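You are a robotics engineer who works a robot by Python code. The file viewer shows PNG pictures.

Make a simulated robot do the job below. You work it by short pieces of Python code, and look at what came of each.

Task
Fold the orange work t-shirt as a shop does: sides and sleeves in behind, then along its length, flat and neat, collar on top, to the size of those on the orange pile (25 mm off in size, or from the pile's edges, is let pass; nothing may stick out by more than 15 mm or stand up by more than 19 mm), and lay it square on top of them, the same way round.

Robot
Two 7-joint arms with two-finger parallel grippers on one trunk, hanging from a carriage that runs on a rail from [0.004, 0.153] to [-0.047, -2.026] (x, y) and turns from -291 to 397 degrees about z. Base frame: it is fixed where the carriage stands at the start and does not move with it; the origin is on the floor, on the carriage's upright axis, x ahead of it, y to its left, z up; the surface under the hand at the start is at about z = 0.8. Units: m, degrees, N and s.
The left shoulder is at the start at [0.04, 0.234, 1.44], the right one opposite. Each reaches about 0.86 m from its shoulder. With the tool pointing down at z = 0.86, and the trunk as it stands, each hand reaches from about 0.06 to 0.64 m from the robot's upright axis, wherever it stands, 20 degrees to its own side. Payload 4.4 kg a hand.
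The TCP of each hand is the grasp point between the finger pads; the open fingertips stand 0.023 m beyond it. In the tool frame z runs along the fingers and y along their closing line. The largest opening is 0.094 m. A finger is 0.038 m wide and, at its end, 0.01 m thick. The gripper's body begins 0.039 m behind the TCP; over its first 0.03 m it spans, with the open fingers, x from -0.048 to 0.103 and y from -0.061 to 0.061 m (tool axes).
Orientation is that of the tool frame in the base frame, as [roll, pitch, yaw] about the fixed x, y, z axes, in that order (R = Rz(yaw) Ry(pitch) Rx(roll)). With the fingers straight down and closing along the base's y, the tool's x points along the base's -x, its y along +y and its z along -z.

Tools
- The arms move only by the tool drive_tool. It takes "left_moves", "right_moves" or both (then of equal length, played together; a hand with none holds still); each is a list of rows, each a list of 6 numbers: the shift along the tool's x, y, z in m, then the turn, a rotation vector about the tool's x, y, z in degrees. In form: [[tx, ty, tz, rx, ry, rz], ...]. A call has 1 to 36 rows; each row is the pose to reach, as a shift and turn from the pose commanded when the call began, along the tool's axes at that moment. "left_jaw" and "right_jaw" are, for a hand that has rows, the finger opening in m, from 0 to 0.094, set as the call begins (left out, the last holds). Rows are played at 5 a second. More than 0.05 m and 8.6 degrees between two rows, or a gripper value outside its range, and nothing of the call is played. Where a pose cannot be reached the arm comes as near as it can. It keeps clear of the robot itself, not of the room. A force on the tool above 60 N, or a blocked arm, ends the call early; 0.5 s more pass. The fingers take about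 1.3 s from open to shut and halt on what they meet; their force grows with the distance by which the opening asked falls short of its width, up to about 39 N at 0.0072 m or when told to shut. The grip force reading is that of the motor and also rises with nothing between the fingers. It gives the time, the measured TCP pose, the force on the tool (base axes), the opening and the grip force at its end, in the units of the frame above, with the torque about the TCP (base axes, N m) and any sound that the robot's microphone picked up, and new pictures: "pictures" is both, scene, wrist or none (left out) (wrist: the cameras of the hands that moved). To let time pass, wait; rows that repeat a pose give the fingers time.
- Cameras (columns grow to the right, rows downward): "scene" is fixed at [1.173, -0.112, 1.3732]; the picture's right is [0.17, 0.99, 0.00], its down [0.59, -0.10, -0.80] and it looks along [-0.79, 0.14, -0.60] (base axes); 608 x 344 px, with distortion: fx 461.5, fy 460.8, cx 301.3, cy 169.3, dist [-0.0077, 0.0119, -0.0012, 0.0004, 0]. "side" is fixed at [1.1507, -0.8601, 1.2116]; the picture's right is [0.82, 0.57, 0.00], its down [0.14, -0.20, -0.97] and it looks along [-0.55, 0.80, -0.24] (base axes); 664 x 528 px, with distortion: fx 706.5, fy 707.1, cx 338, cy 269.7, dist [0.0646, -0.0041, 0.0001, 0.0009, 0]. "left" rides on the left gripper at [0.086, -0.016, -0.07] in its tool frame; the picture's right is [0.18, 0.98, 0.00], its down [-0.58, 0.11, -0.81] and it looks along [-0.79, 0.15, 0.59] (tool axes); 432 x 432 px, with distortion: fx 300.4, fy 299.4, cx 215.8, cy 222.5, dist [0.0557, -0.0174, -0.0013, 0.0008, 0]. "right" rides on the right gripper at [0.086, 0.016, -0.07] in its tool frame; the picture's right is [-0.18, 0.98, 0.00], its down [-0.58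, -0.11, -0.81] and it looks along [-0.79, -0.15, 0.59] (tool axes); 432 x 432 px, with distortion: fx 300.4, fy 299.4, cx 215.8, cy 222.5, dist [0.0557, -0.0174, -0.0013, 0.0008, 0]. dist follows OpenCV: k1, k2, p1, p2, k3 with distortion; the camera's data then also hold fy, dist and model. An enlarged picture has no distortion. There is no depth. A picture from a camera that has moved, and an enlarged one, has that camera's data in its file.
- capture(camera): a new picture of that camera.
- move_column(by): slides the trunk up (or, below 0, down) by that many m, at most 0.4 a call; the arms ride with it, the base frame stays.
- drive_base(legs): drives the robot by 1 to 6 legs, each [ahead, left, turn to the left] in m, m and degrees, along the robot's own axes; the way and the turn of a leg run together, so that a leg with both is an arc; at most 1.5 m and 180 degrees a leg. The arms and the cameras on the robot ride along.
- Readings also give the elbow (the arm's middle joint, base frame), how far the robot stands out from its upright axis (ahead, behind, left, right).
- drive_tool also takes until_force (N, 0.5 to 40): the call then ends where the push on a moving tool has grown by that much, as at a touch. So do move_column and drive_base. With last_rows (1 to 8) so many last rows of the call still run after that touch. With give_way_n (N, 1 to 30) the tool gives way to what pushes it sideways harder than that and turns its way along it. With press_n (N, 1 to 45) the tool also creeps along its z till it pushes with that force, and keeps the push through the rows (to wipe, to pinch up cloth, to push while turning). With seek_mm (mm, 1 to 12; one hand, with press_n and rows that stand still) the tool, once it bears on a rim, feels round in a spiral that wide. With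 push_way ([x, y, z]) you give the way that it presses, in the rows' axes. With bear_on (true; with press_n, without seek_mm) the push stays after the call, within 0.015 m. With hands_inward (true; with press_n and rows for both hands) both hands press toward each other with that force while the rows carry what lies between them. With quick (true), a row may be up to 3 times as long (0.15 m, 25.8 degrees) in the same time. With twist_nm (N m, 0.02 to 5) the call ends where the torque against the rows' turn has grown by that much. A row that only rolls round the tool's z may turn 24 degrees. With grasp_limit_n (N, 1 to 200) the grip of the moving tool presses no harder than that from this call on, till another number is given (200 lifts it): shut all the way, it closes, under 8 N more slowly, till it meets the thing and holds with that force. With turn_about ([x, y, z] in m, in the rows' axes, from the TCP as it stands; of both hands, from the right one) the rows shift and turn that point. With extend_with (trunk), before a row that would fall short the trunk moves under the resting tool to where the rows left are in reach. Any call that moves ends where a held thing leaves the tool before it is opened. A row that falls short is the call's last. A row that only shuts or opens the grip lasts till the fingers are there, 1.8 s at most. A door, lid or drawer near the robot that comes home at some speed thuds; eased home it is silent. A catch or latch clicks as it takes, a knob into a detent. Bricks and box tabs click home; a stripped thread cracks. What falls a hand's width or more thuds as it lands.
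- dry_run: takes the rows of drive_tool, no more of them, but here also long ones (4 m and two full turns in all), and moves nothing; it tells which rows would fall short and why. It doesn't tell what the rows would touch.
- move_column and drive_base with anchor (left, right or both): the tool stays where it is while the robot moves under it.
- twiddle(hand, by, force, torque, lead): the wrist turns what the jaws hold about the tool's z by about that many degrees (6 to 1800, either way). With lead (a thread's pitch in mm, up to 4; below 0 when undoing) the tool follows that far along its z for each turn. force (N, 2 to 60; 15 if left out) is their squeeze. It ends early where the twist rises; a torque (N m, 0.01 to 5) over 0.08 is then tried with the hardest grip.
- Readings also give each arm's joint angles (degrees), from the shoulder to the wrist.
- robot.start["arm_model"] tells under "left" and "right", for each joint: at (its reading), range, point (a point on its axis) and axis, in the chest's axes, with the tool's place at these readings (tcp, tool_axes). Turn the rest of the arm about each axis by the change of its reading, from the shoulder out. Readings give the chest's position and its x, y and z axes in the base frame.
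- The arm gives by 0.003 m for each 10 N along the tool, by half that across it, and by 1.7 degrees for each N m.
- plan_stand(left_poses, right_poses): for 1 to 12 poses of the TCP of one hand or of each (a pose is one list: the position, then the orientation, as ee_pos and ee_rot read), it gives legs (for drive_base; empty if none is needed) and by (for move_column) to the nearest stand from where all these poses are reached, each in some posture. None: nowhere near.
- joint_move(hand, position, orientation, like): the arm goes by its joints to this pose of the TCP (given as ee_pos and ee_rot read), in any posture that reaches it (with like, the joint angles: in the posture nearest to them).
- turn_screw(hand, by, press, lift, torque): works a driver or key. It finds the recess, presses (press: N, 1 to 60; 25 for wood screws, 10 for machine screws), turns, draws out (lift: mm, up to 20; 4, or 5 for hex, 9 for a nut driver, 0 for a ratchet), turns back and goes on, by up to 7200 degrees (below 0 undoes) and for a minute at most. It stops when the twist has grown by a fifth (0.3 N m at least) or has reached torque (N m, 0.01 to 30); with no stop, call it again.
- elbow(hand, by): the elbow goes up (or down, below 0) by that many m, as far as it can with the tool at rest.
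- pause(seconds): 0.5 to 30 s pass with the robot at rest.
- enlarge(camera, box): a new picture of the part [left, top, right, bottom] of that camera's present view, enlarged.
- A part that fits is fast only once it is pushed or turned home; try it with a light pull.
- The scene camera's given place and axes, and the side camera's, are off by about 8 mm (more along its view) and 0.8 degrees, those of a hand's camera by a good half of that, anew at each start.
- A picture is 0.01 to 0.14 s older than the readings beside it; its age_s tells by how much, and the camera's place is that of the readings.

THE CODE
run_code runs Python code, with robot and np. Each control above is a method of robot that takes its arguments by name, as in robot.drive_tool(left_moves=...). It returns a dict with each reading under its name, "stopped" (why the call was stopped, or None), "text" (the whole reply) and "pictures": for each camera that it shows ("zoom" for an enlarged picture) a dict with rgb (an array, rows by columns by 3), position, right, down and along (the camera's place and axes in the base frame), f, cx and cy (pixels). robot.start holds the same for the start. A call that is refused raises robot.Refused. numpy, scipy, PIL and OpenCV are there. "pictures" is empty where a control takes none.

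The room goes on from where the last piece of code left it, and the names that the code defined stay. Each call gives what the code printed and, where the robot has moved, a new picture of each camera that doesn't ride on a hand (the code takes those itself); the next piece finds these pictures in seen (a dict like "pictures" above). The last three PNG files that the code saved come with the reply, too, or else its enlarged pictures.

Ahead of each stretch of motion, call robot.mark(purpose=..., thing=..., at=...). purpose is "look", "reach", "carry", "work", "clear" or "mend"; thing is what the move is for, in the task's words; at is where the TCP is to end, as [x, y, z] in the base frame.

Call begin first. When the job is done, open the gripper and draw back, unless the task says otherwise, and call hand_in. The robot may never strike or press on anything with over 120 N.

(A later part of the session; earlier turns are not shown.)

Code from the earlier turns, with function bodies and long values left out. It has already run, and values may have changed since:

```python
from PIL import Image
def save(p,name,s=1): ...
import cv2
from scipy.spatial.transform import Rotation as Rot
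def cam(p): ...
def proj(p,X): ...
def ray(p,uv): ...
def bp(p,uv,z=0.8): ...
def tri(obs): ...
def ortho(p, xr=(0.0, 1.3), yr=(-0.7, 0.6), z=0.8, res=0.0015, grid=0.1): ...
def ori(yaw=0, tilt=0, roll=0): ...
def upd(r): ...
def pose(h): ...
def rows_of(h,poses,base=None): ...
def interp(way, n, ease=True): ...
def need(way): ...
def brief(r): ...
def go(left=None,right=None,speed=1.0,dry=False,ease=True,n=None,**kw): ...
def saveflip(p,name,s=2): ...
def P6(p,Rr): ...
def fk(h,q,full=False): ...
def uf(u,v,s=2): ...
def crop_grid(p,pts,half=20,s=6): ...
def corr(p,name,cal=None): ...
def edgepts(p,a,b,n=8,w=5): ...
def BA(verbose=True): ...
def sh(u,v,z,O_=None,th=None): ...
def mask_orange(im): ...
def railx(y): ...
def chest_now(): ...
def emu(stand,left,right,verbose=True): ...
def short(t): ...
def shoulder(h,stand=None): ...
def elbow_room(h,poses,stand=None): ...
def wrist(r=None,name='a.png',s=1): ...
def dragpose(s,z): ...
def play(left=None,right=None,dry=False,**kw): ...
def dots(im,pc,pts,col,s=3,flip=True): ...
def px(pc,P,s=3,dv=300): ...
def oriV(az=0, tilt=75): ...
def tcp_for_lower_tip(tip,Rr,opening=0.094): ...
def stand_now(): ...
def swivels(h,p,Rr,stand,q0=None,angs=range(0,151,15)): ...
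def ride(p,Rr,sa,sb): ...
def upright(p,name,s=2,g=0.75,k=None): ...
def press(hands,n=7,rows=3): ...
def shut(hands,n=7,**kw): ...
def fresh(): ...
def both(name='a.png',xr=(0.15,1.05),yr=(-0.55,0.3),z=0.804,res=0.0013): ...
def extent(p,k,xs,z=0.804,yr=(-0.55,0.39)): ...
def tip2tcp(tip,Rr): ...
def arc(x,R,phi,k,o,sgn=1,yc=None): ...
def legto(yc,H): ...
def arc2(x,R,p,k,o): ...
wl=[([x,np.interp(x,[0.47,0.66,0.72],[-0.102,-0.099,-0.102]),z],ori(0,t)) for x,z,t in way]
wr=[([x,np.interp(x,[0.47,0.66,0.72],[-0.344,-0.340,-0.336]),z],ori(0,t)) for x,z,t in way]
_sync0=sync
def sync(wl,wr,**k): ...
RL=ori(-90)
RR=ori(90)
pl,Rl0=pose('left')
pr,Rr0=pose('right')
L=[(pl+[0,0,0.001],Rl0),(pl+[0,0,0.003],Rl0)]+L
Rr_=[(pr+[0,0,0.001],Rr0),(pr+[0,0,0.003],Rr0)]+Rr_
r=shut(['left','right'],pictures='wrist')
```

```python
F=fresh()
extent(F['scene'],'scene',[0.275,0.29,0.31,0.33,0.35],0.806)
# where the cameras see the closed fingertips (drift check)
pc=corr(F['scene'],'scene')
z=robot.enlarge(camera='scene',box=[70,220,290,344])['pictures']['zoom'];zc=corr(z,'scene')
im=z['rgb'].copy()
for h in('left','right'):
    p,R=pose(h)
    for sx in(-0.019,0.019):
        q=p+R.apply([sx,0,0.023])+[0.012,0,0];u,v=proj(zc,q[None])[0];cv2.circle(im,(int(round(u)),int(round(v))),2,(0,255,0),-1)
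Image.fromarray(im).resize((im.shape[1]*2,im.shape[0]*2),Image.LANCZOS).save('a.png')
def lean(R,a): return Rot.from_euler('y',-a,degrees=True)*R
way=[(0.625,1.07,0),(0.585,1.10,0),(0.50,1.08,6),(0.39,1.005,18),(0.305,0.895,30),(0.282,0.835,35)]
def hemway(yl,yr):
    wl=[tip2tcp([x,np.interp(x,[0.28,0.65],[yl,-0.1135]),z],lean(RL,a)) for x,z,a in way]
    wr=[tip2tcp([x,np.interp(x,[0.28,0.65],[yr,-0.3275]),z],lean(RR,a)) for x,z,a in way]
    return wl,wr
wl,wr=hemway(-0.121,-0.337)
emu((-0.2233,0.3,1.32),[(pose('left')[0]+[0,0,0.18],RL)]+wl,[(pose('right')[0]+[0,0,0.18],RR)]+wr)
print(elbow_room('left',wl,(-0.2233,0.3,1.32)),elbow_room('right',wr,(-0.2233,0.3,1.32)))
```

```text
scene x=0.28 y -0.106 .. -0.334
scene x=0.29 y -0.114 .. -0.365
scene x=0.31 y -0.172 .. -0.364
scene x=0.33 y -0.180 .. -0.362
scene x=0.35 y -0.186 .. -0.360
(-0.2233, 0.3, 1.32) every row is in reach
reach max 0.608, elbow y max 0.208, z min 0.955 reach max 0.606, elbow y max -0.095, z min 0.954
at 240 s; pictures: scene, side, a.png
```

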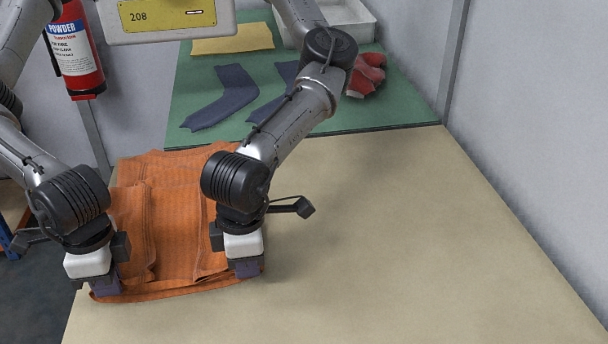

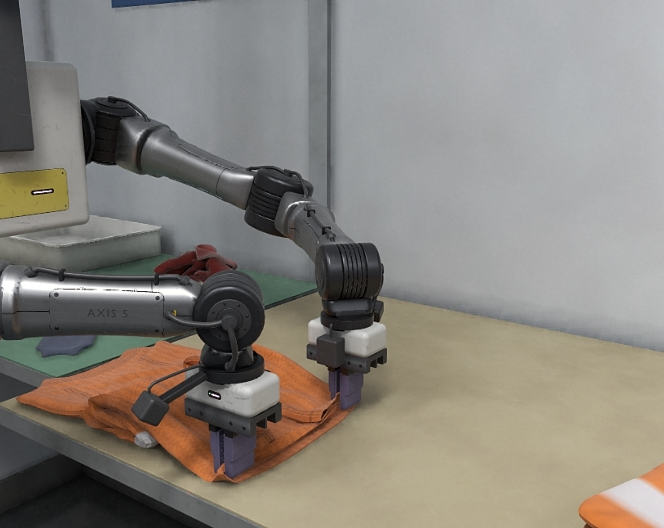

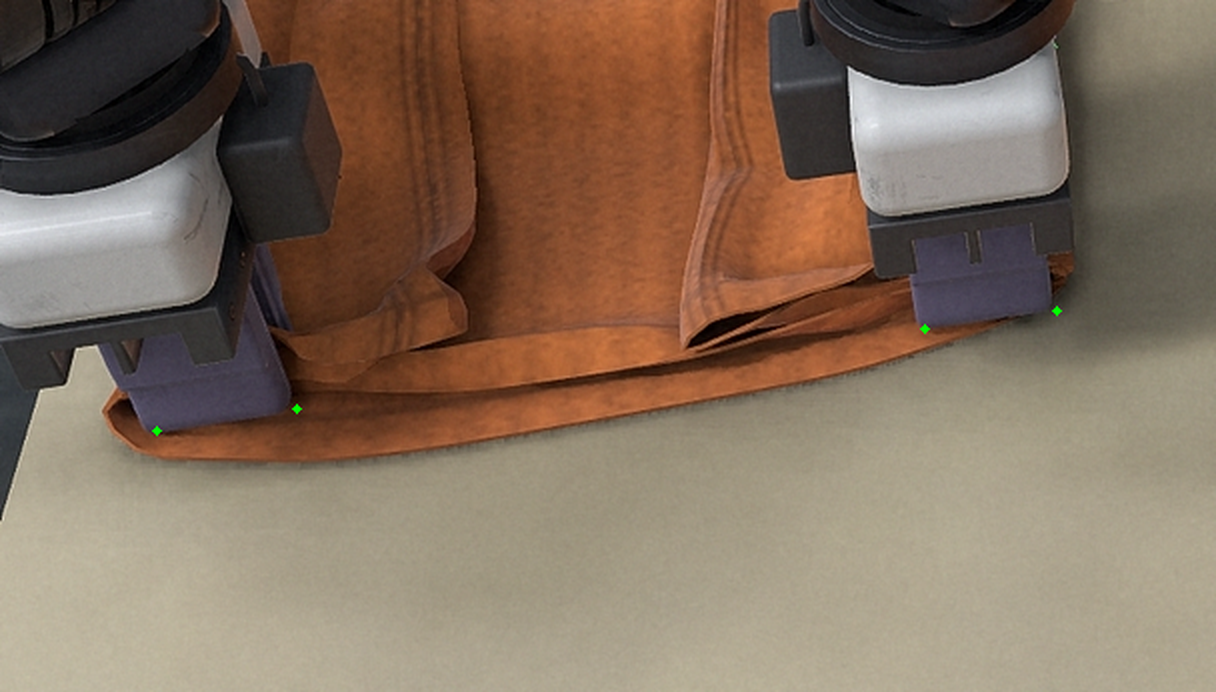

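```python
robot.mark(purpose='work',thing='hem of the orange t-shirt (length fold)',at=[0.27,-0.121,0.855])
r=upd(robot.move_column(by=0.18));brief(r)
wl,wr=hemway(-0.121,-0.337)
L,Rr_=sync(wl[:2],wr[:2],speed=0.8)
if r['left_opening']>0.0015 and r['right_opening']>0.0015 and play(L,Rr_,dry=True):
    r=play(L,Rr_)
F=fresh()
Image.fromarray(F['side']['rgb']).resize((1328,1056),Image.LANCZOS).save('a.png')
```

```text
stopped: None t 242.6
left [0.6517, -0.1131, 1.0033] [-180.0, 0.0, 89.9] F [1.0, -0.4, -0.4] open 0.0034 grip 38.9 q [72.2, 13.5, -81.3, 54.8, 73.4, -83.6, -49.8] elb [0.387, 0.073, 1.211]
right [0.6463, -0.3281, 1.0024] [179.8, 0.1, -89.8] F [-0.3, 1.2, -0.8] open 0.005 grip 39.4 q [70.1, 15.4, -77.5, 58.2, 70.3, -85.8, -48.2] elb [0.387, -0.523, 1.2]
base [-0.0033, -0.2215, 0.3] chest [-0.0055, -0.2232, 1.3195]
every row is in reach
stopped: None t 244.8
left [0.586, -0.1142, 1.1242] [-180.0, 0.0, 89.9] F [1.5, -0.3, 0.6] open 0.0034 grip 38.7 q [78.8, 23.8, -77.8, 82.4, 78.9, -96.1, -33.8] elb [0.38, 0.139, 1.258]
right [0.5854, -0.3292, 1.1239] [179.9, 0.1, -89.8] F [1.4, -0.7, -0.3] open 0.005 grip 38.5 q [76.2, 24.7, -73.8, 83.7, 76.4, -98.6, -33.4] elb [0.383, -0.583, 1.244]
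base [-0.0033, -0.2215, 0.3] chest [-0.0053, -0.2232, 1.3198]
at 245 s; pictures: scene, side, a.png
```

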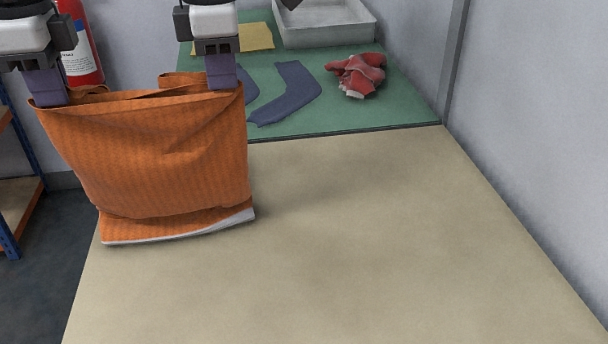

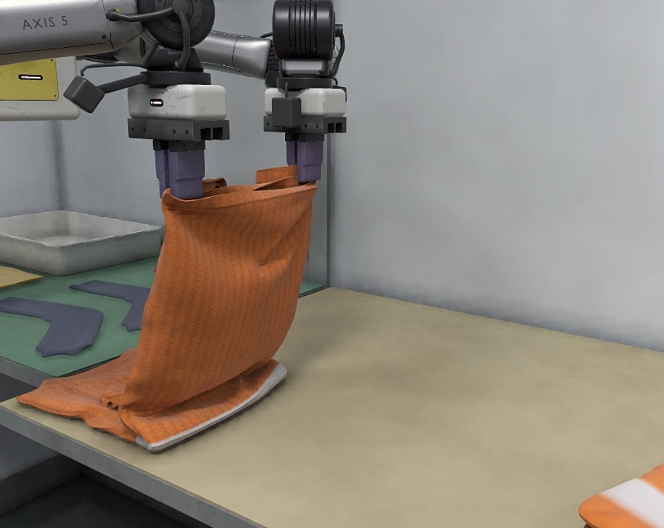

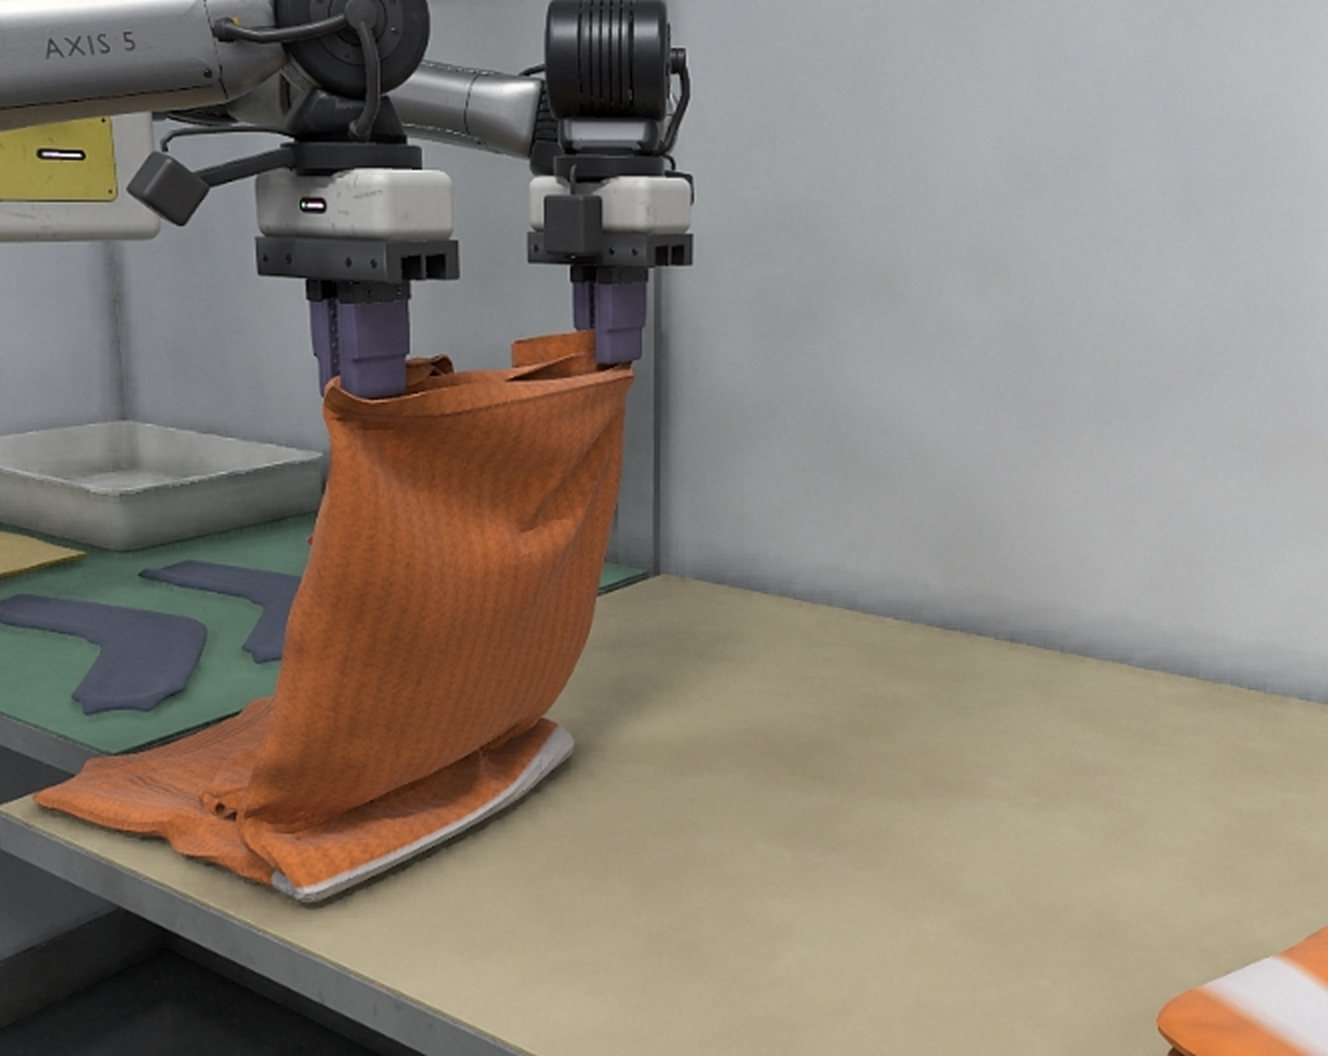

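```python
sc=corr(F['scene'],'scene');sd=corr(F['side'],'side')
print('low fold R',tri([(sc,(102,244)),(sd,(155,449))]))
print('low fold L',tri([(sc,(254,213)),(sd,(286,370))]))
print('upper bend R',tri([(sc,(99,209)),(sd,(124,410))]))
z=robot.enlarge(camera='side',box=[0,320,320,480])['pictures']['zoom'];Image.fromarray(z['rgb']).resize((1328,int(1328*z['rgb'].shape[0]/z['rgb'].shape[1])),Image.LANCZOS).save('a.png')
z=robot.enlarge(camera='scene',box=[10,60,300,260])['pictures']['zoom'];Image.fromarray(z['rgb']).resize((1000,int(1000*z['rgb'].shape[0]/z['rgb'].shape[1])),Image.LANCZOS).save('b.png')
ims=wrist(None,'c.png',1.5)
```

```text
low fold R (array([ 0.54910114, -0.3564914 ,  0.81032047]), [array([0. , 0.2]), array([-0.1, -0.2])])
low fold L (array([ 0.53034178, -0.0914065 ,  0.8177723 ]), [array([0.2, 0.8]), array([-0.6, -0.8])])
upper bend R (array([ 0.50063805, -0.35918596,  0.84803814]), [array([0.2, 0.6]), array([-0.6, -0.8])])
at 245 s; pictures: a.png, b.png, c.png
```

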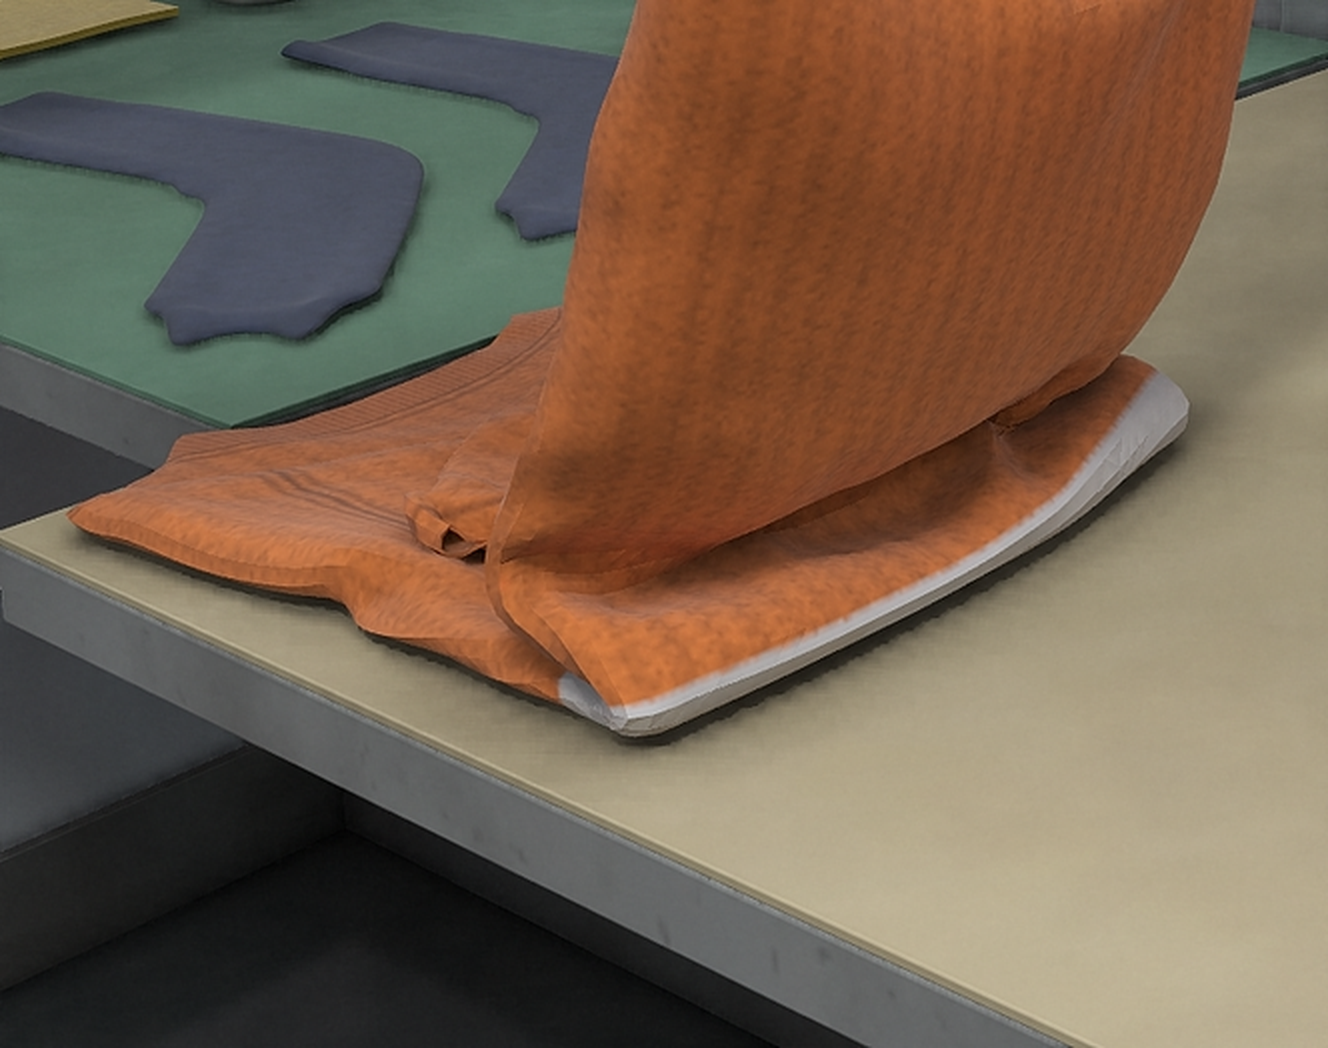

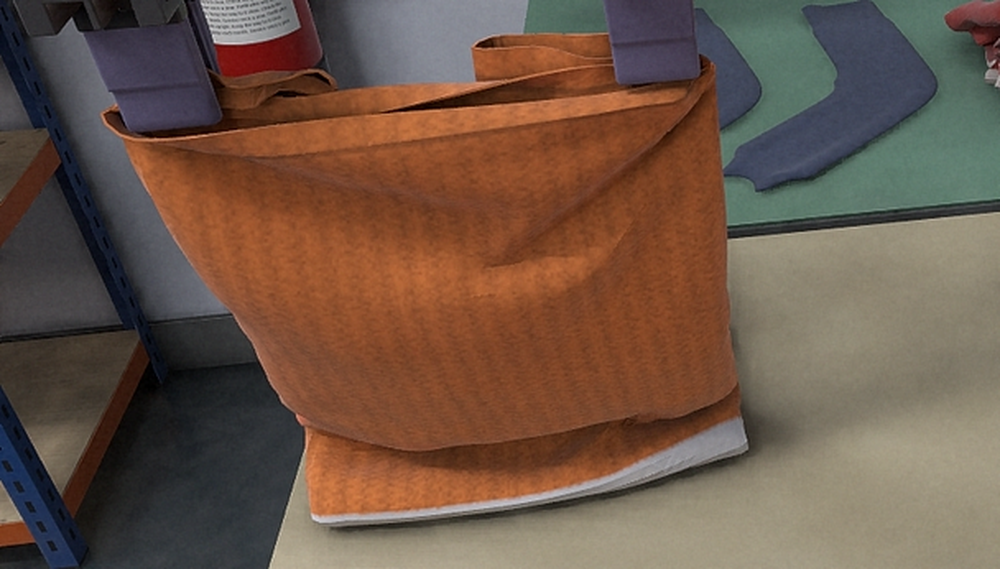

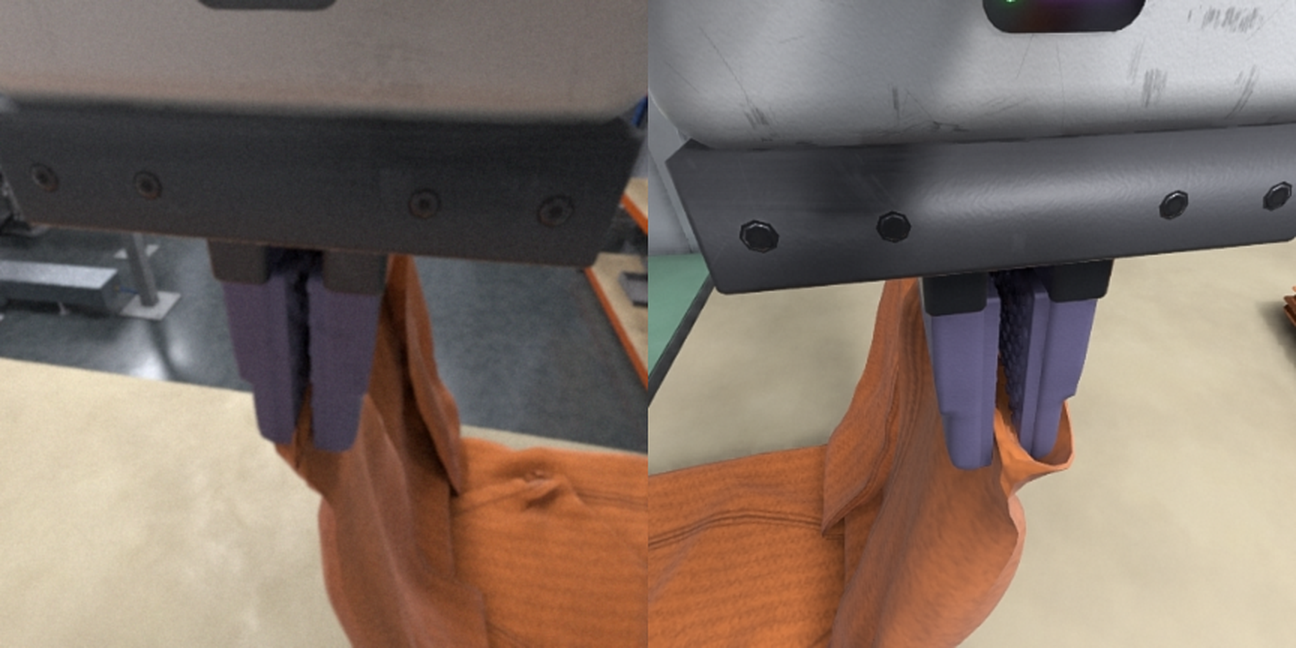

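```python
way=[(0.635,1.14,0),(0.69,1.142,0),(0.70,1.125,3),(0.705,1.095,6)]
wl=[tip2tcp([x,-0.1135,z],lean(RL,a)) for x,z,a in way];wr=[tip2tcp([x,-0.3285,z],lean(RR,a)) for x,z,a in way]
L,Rr_=sync(wl,wr,speed=0.6)
print(len(L),elbow_room('left',L),elbow_room('right',Rr_))
if play(L,Rr_,dry=True):
    r=play(L,Rr_)
F=fresh()
Image.fromarray(F['side']['rgb']).resize((1328,1056),Image.LANCZOS).save('a.png')
```

```text
8 reach max 0.670, elbow y max 0.136, z min 1.107 reach max 0.666, elbow y max -0.190, z min 1.104
every row is in reach
stopped: None t 247.3
left [0.7032, -0.114, 1.1177] [174.1, 0.0, 89.8] F [0.8, -1.2, 0.6] open 0.0034 grip 38.9 q [81.8, 9.8, -77.6, 46.8, 73.2, -87.6, -54.9] elb [0.403, 0.049, 1.273]
right [0.7027, -0.3288, 1.1176] [-173.8, 0.0, -90.3] F [1.3, 0.0, 0.6] open 0.005 grip 38.9 q [80.1, 11.6, -74.2, 49.6, 69.9, -89.1, -53.1] elb [0.407, -0.499, 1.264]
base [-0.0033, -0.2215, 0.3] chest [-0.0054, -0.2232, 1.3198]
at 248 s; pictures: scene, side, a.png
```

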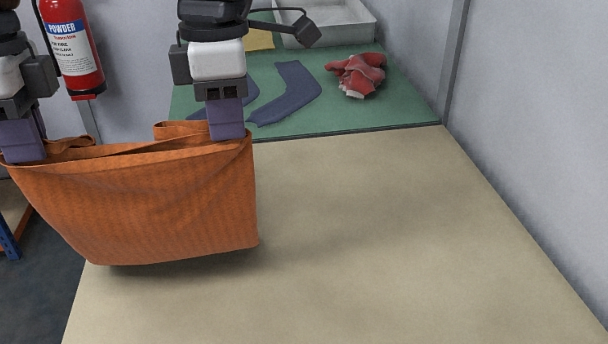

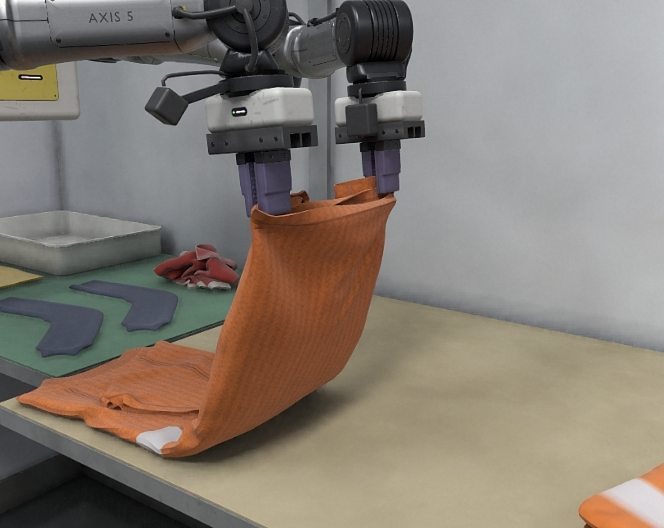

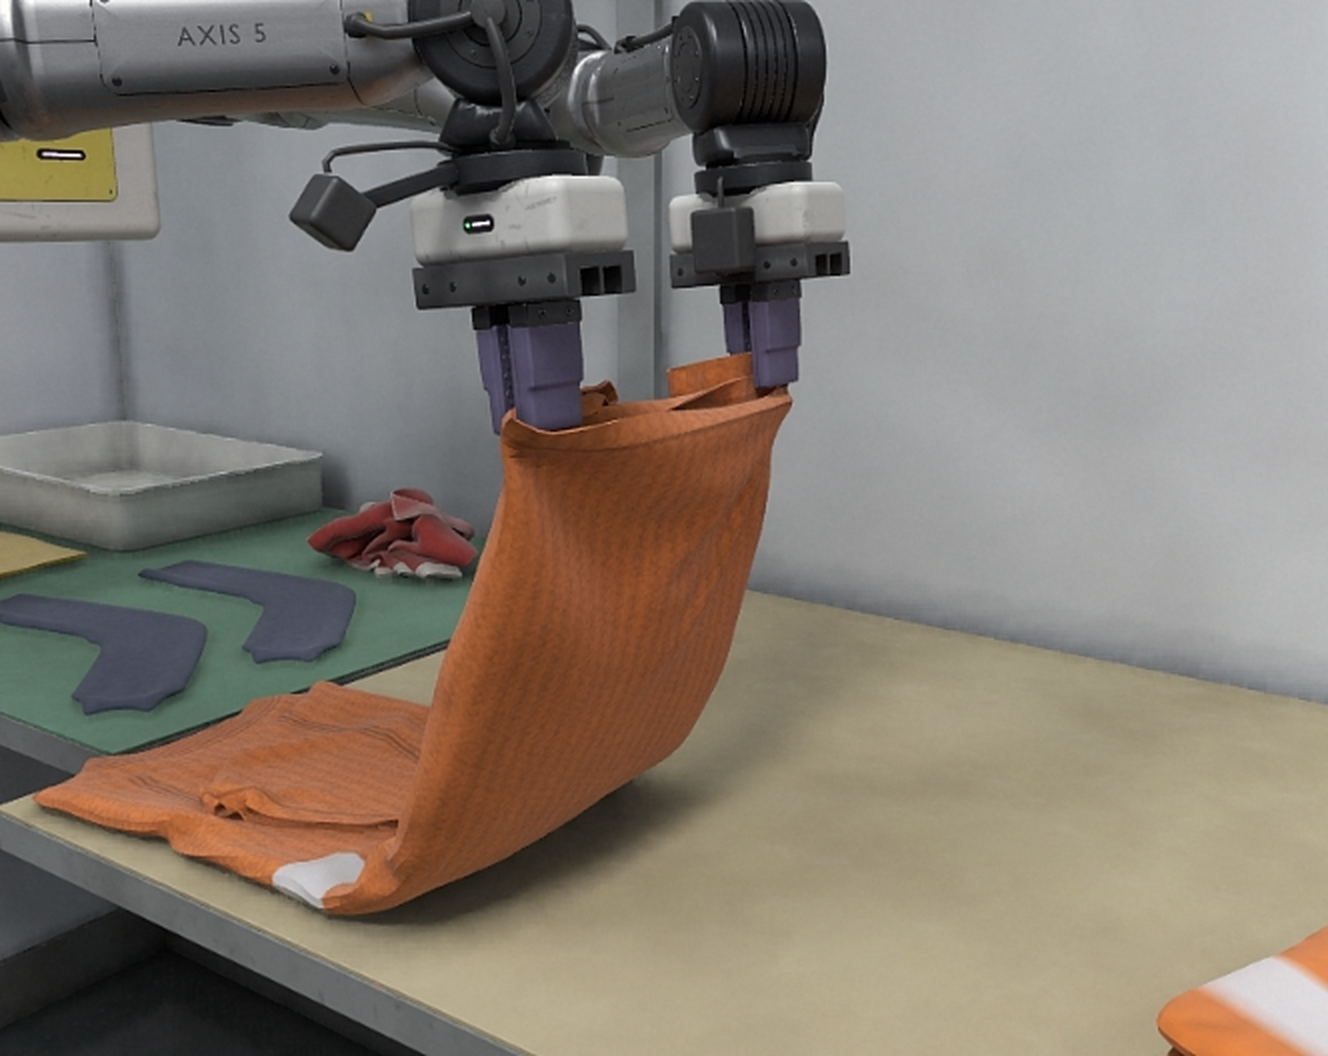

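```python
way=[(0.665,1.075,4),(0.585,1.085,4),(0.49,1.062,9),(0.385,0.988,19),(0.31,0.895,30),(0.285,0.842,35)]
wl,wr=hemway(-0.121,-0.337)
L,Rr_=sync(wl,wr,speed=0.75)
print(len(L),elbow_room('left',L),elbow_room('right',Rr_))
if play(L,Rr_,dry=True):
    r=play(L,Rr_,pictures='wrist')
F=both('a.png',xr=(0.15,0.75),yr=(-0.45,0.0),z=0.815,res=0.0008)
ims=wrist(r,'b.png',1.5)
z=robot.enlarge(camera='side',box=[0,280,340,490])['pictures']['zoom'];Image.fromarray(z['rgb']).resize((1328,int(1328*z['rgb'].shape[0]/z['rgb'].shape[1])),Image.LANCZOS).save('c.png')
```

```text
20 reach max 0.656, elbow y max 0.208, z min 0.944 reach max 0.651, elbow y max -0.093, z min 0.944
every row is in reach
stopped: None t 252.3
left [0.2716, -0.1228, 0.8599] [144.9, 0.1, 90.3] F [1.7, -1.4, 2.1] open 0.0034 grip 39.3 q [43.0, 31.9, -111.7, 124.8, -3.8, -92.0, 18.0] elb [0.249, 0.187, 1.067]
right [0.2719, -0.3379, 0.8609] [-145.0, -0.3, -89.8] F [1.2, 0.6, 3.5] open 0.0046 grip 39.4 q [38.9, 36.2, -107.4, 126.3, -6.2, -90.9, 14.1] elb [0.233, -0.652, 1.064]
base [-0.0033, -0.2215, 0.3] chest [-0.0052, -0.2232, 1.3189]
at 253 s; pictures: scene, side, a.png, b.png, c.png
```

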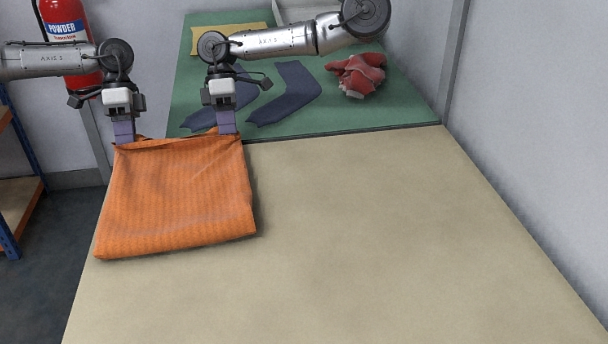

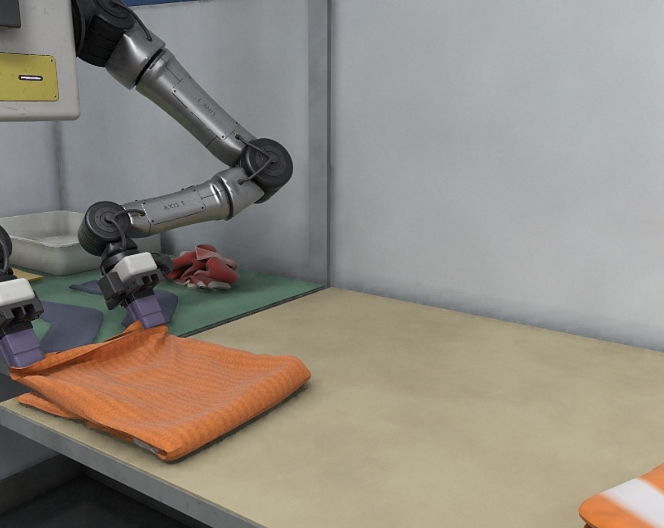

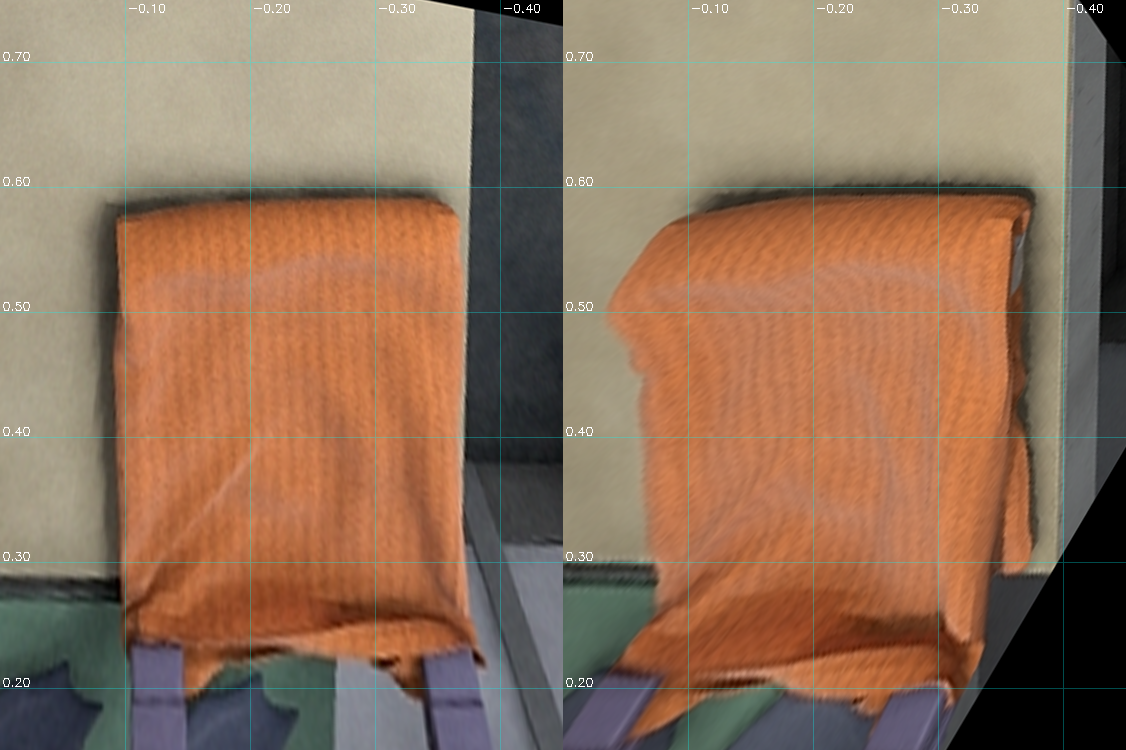

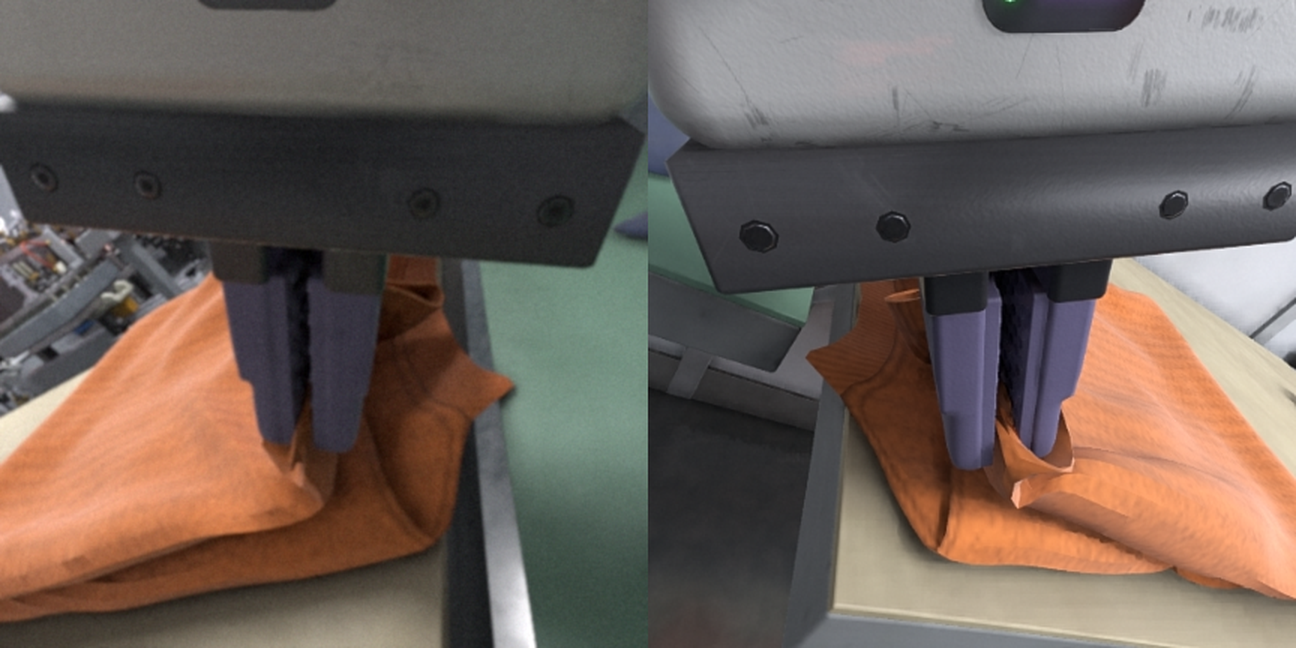

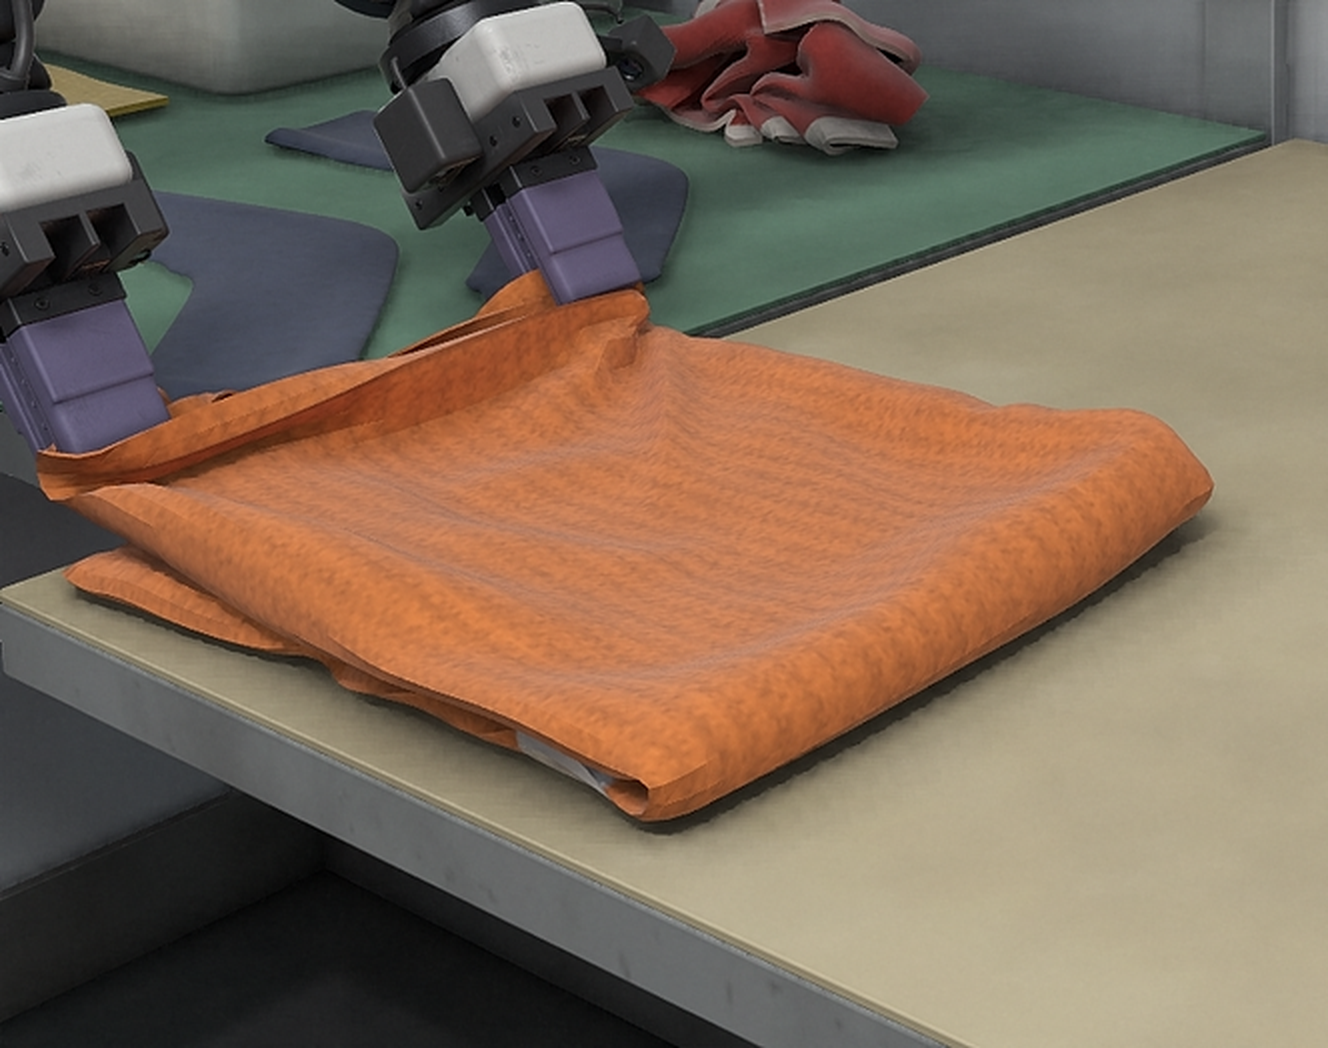

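```python
RL35=lean(RL,35);RR35=lean(RR,35)
r=go(left=[tip2tcp([0.281,-0.123,0.826],RL35)],right=[tip2tcp([0.277,-0.337,0.826],RR35)],n=2)
robot.mark(purpose='clear',thing='hem of the orange t-shirt',at=[0.30,-0.123,0.96])
def rel(x0,y,R0,R1):
    w=[tip2tcp([x0,y,0.826],R0)]*2+[tip2tcp([x0-d,y,z],R0) for d,z in((0.012,0.826),(0.028,0.826),(0.042,0.830),(0.046,0.86))]
    return w+interp([w[-1],tip2tcp([0.27,y,0.92],lean(R1,15)),(np.array([0.36,y,1.0]),R1)],6)
L=rel(0.281,-0.123,RL35,RL);Rr_=rel(0.277,-0.337,RR35,RR)
print(elbow_room('left',L))
if play(L,Rr_,dry=True):
    r=play(L,Rr_,left_jaw=0.018,right_jaw=0.018,pictures='wrist')
F=both('a.png',xr=(0.15,0.75),yr=(-0.45,0.0),z=0.812,res=0.0008)
ims=wrist(r,'b.png',1.5)
z=robot.enlarge(camera='side',box=[0,280,340,490])['pictures']['zoom'];Image.fromarray(z['rgb']).resize((1328,int(1328*z['rgb'].shape[0]/z['rgb'].shape[1])),Image.LANCZOS).save('c.png')
```

```text
stopped: None t 253.5
left [0.2681, -0.1226, 0.8447] [145.0, 0.1, 89.8] F [1.0, -1.8, 1.3] open 0.0034 grip 38.9 q [41.9, 31.7, -112.4, 122.5, -5.1, -90.1, 18.3] elb [0.245, 0.186, 1.062]
right [0.2637, -0.3365, 0.8449] [-145.0, 0.2, -89.8] F [-0.4, 0.2, 4.7] open 0.0046 grip 38.8 q [37.1, 35.7, -108.0, 124.1, -8.4, -89.3, 15.3] elb [0.225, -0.65, 1.057]
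base [-0.0033, -0.2215, 0.3] chest [-0.0053, -0.2231, 1.3189]
reach max 0.394, elbow y max 0.204, z min 0.943
every row is in reach
stopped: None t 256.5
left [0.36, -0.1236, 1.0008] [179.9, -0.2, 90.0] F [0.2, -0.4, 0.6] open 0.0184 grip 0.0 q [59.8, 34.3, -84.8, 123.7, 62.5, -93.6, -3.2] elb [0.314, 0.2, 1.157]
right [0.3599, -0.3381, 1.0006] [179.9, -0.1, -90.1] F [1.3, 1.3, 1.3] open 0.0176 grip 0.0 q [55.5, 37.7, -80.1, 125.5, 61.2, -95.8, -5.4] elb [0.302, -0.659, 1.146]
base [-0.0032, -0.2215, 0.3] chest [-0.0054, -0.2232, 1.3197]
at 257 s; pictures: scene, side, a.png, b.png, c.png
```

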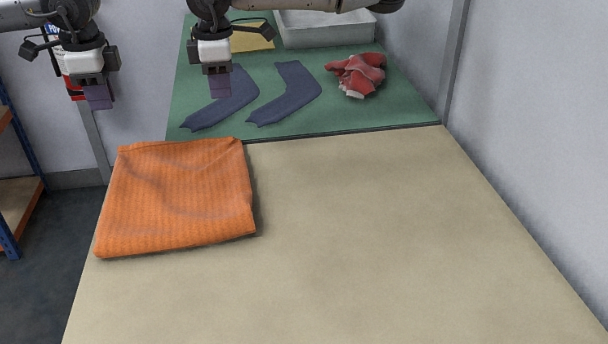

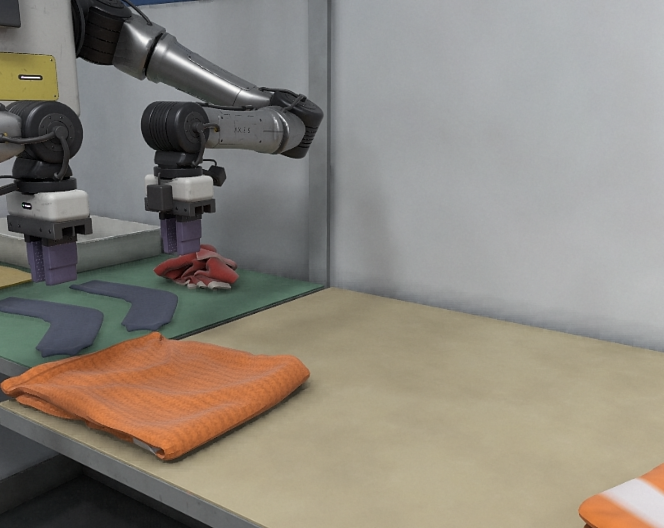

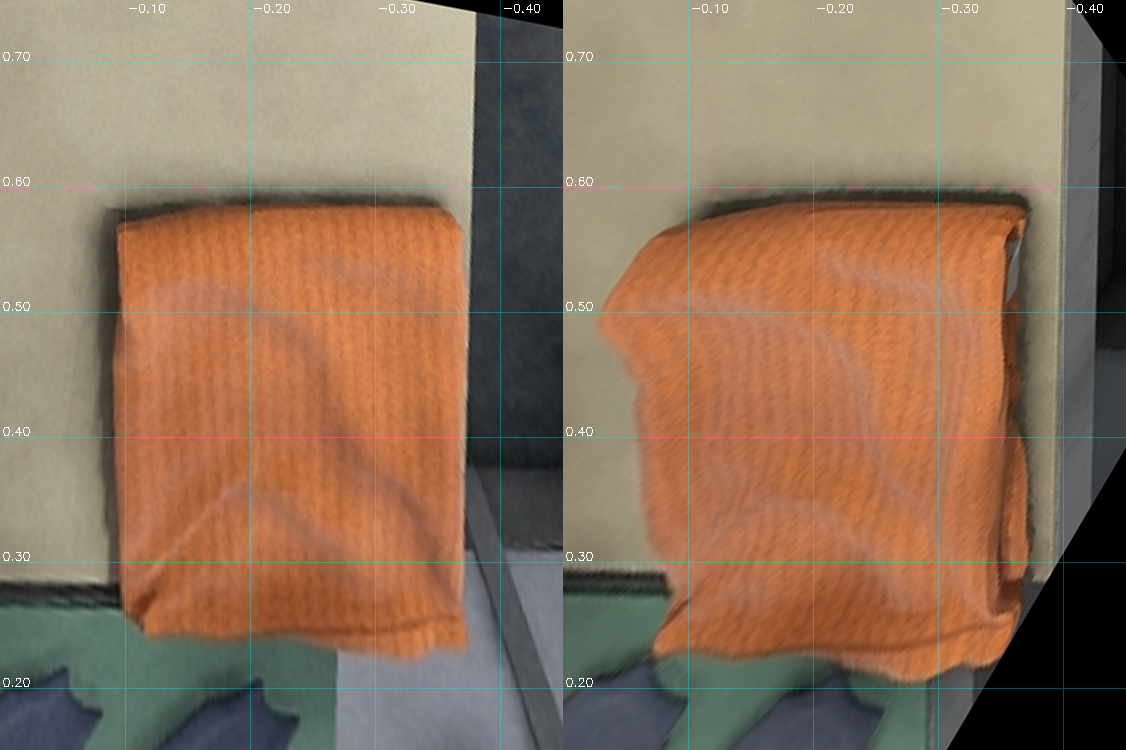

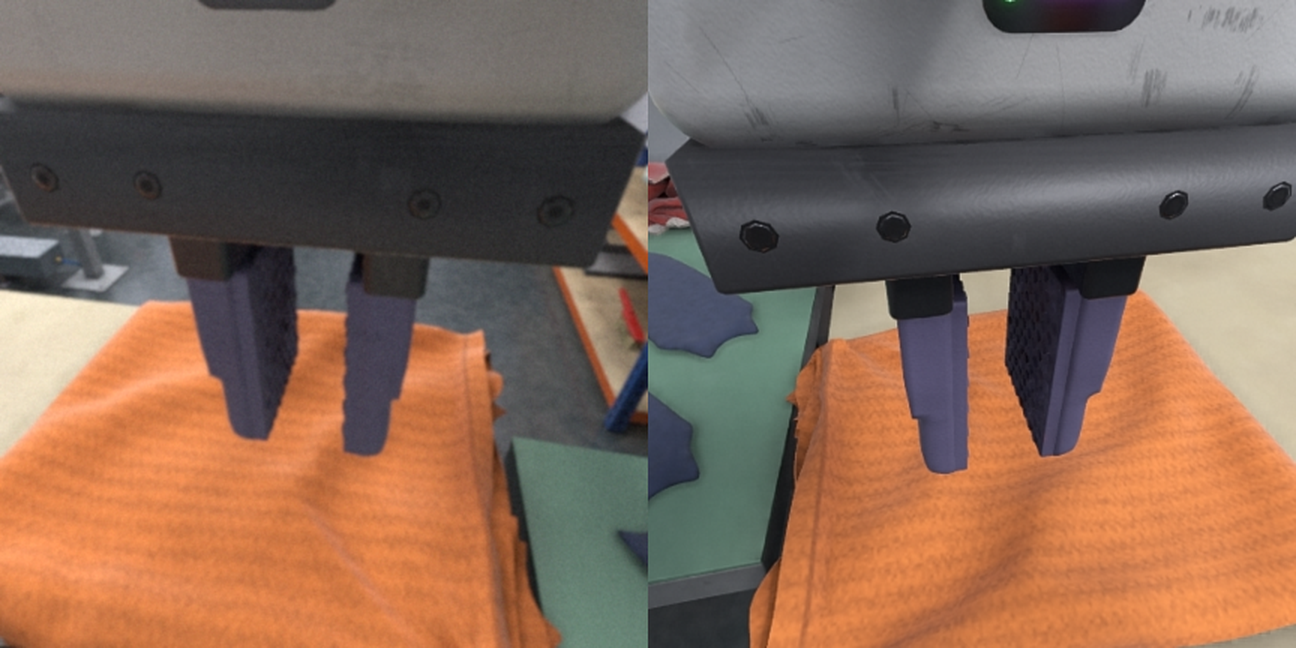

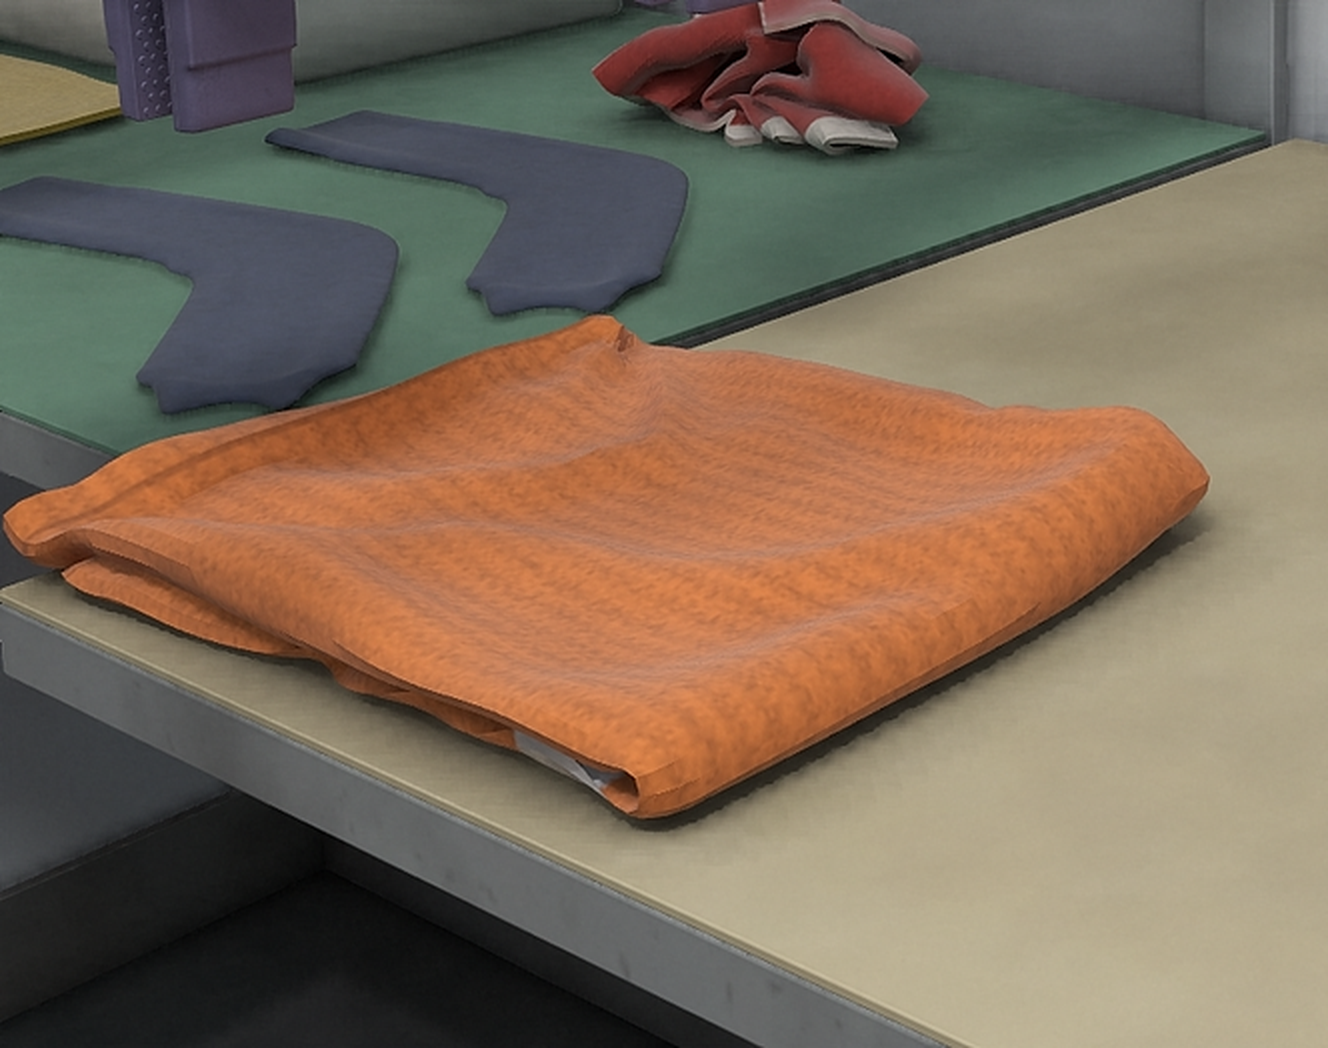

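```python
from scipy import ndimage as ndi
def tiles(cam,xr,yr,zr,scale=4):
    base=corr(robot.capture(camera=cam)['pictures'][cam],cam);H,W=base['rgb'].shape[:2]
    pts=np.array([[x,y,z] for x in xr for y in yr for z in zr]);uv=proj(base,pts)
    l,t=np.maximum(uv.min(0)-2,0);rr,b=np.minimum(uv.max(0)+2,[W,H])
    tw,th=W/scale,H/scale;nx=int(np.ceil((rr-l)/(tw-8)));ny=int(np.ceil((b-t)/(th-8)));out=[]
    for i in range(nx):
        for j in range(ny):
            x0=min(l+(rr-l-tw)*i/max(nx-1,1) if nx>1 else l,W-tw);y0=min(t+(b-t-th)*j/max(ny-1,1) if ny>1 else t,H-th)
            x0=max(x0,0);y0=max(y0,0)
            p=robot.enlarge(camera=cam,box=[int(x0),int(y0),int(x0+tw),int(y0+th)])['pictures']['zoom'];out.append(p)
    return base,out
b1,T1=tiles('scene',(0.22,0.61),(-0.39,-0.07),(0.8,0.85),4)
print(len(T1),{k:(v if k!='rgb' else v.shape) for k,v in T1[0].items()})
print({k:(v if k!='rgb' else v.shape) for k,v in F['scene'].items()})
```

```text
6 {'position': array([ 1.173 , -0.112 ,  1.3732]), 'right': array([0.1688, 0.9857, 0.    ]), 'down': array([ 0.5874, -0.1006, -0.803 ]), 'along': array([-0.7915,  0.1355, -0.596 ]), 'f': 1840.5, 'cx': 948.2, 'cy': 229.4, 'age_s': 0.042, 'rgb': (346, 608, 3)}
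{'position': array([ 1.173 , -0.112 ,  1.3732]), 'right': array([0.1688, 0.9857, 0.    ]), 'down': array([ 0.5874, -0.1006, -0.803 ]), 'along': array([-0.7915,  0.1355, -0.596 ]), 'f': 461.5, 'cx': 301.3, 'cy': 169.3, 'fy': 460.8, 'dist': array([-0.0077,  0.0119, -0.0012,  0.0004,  0.    ]), 'model': 'radial', 'age_s': 0.042, 'rgb': (344, 608, 3)}
at 257 s; pictures: 377_zoom.png, 378_zoom.png, 379_zoom.png
```

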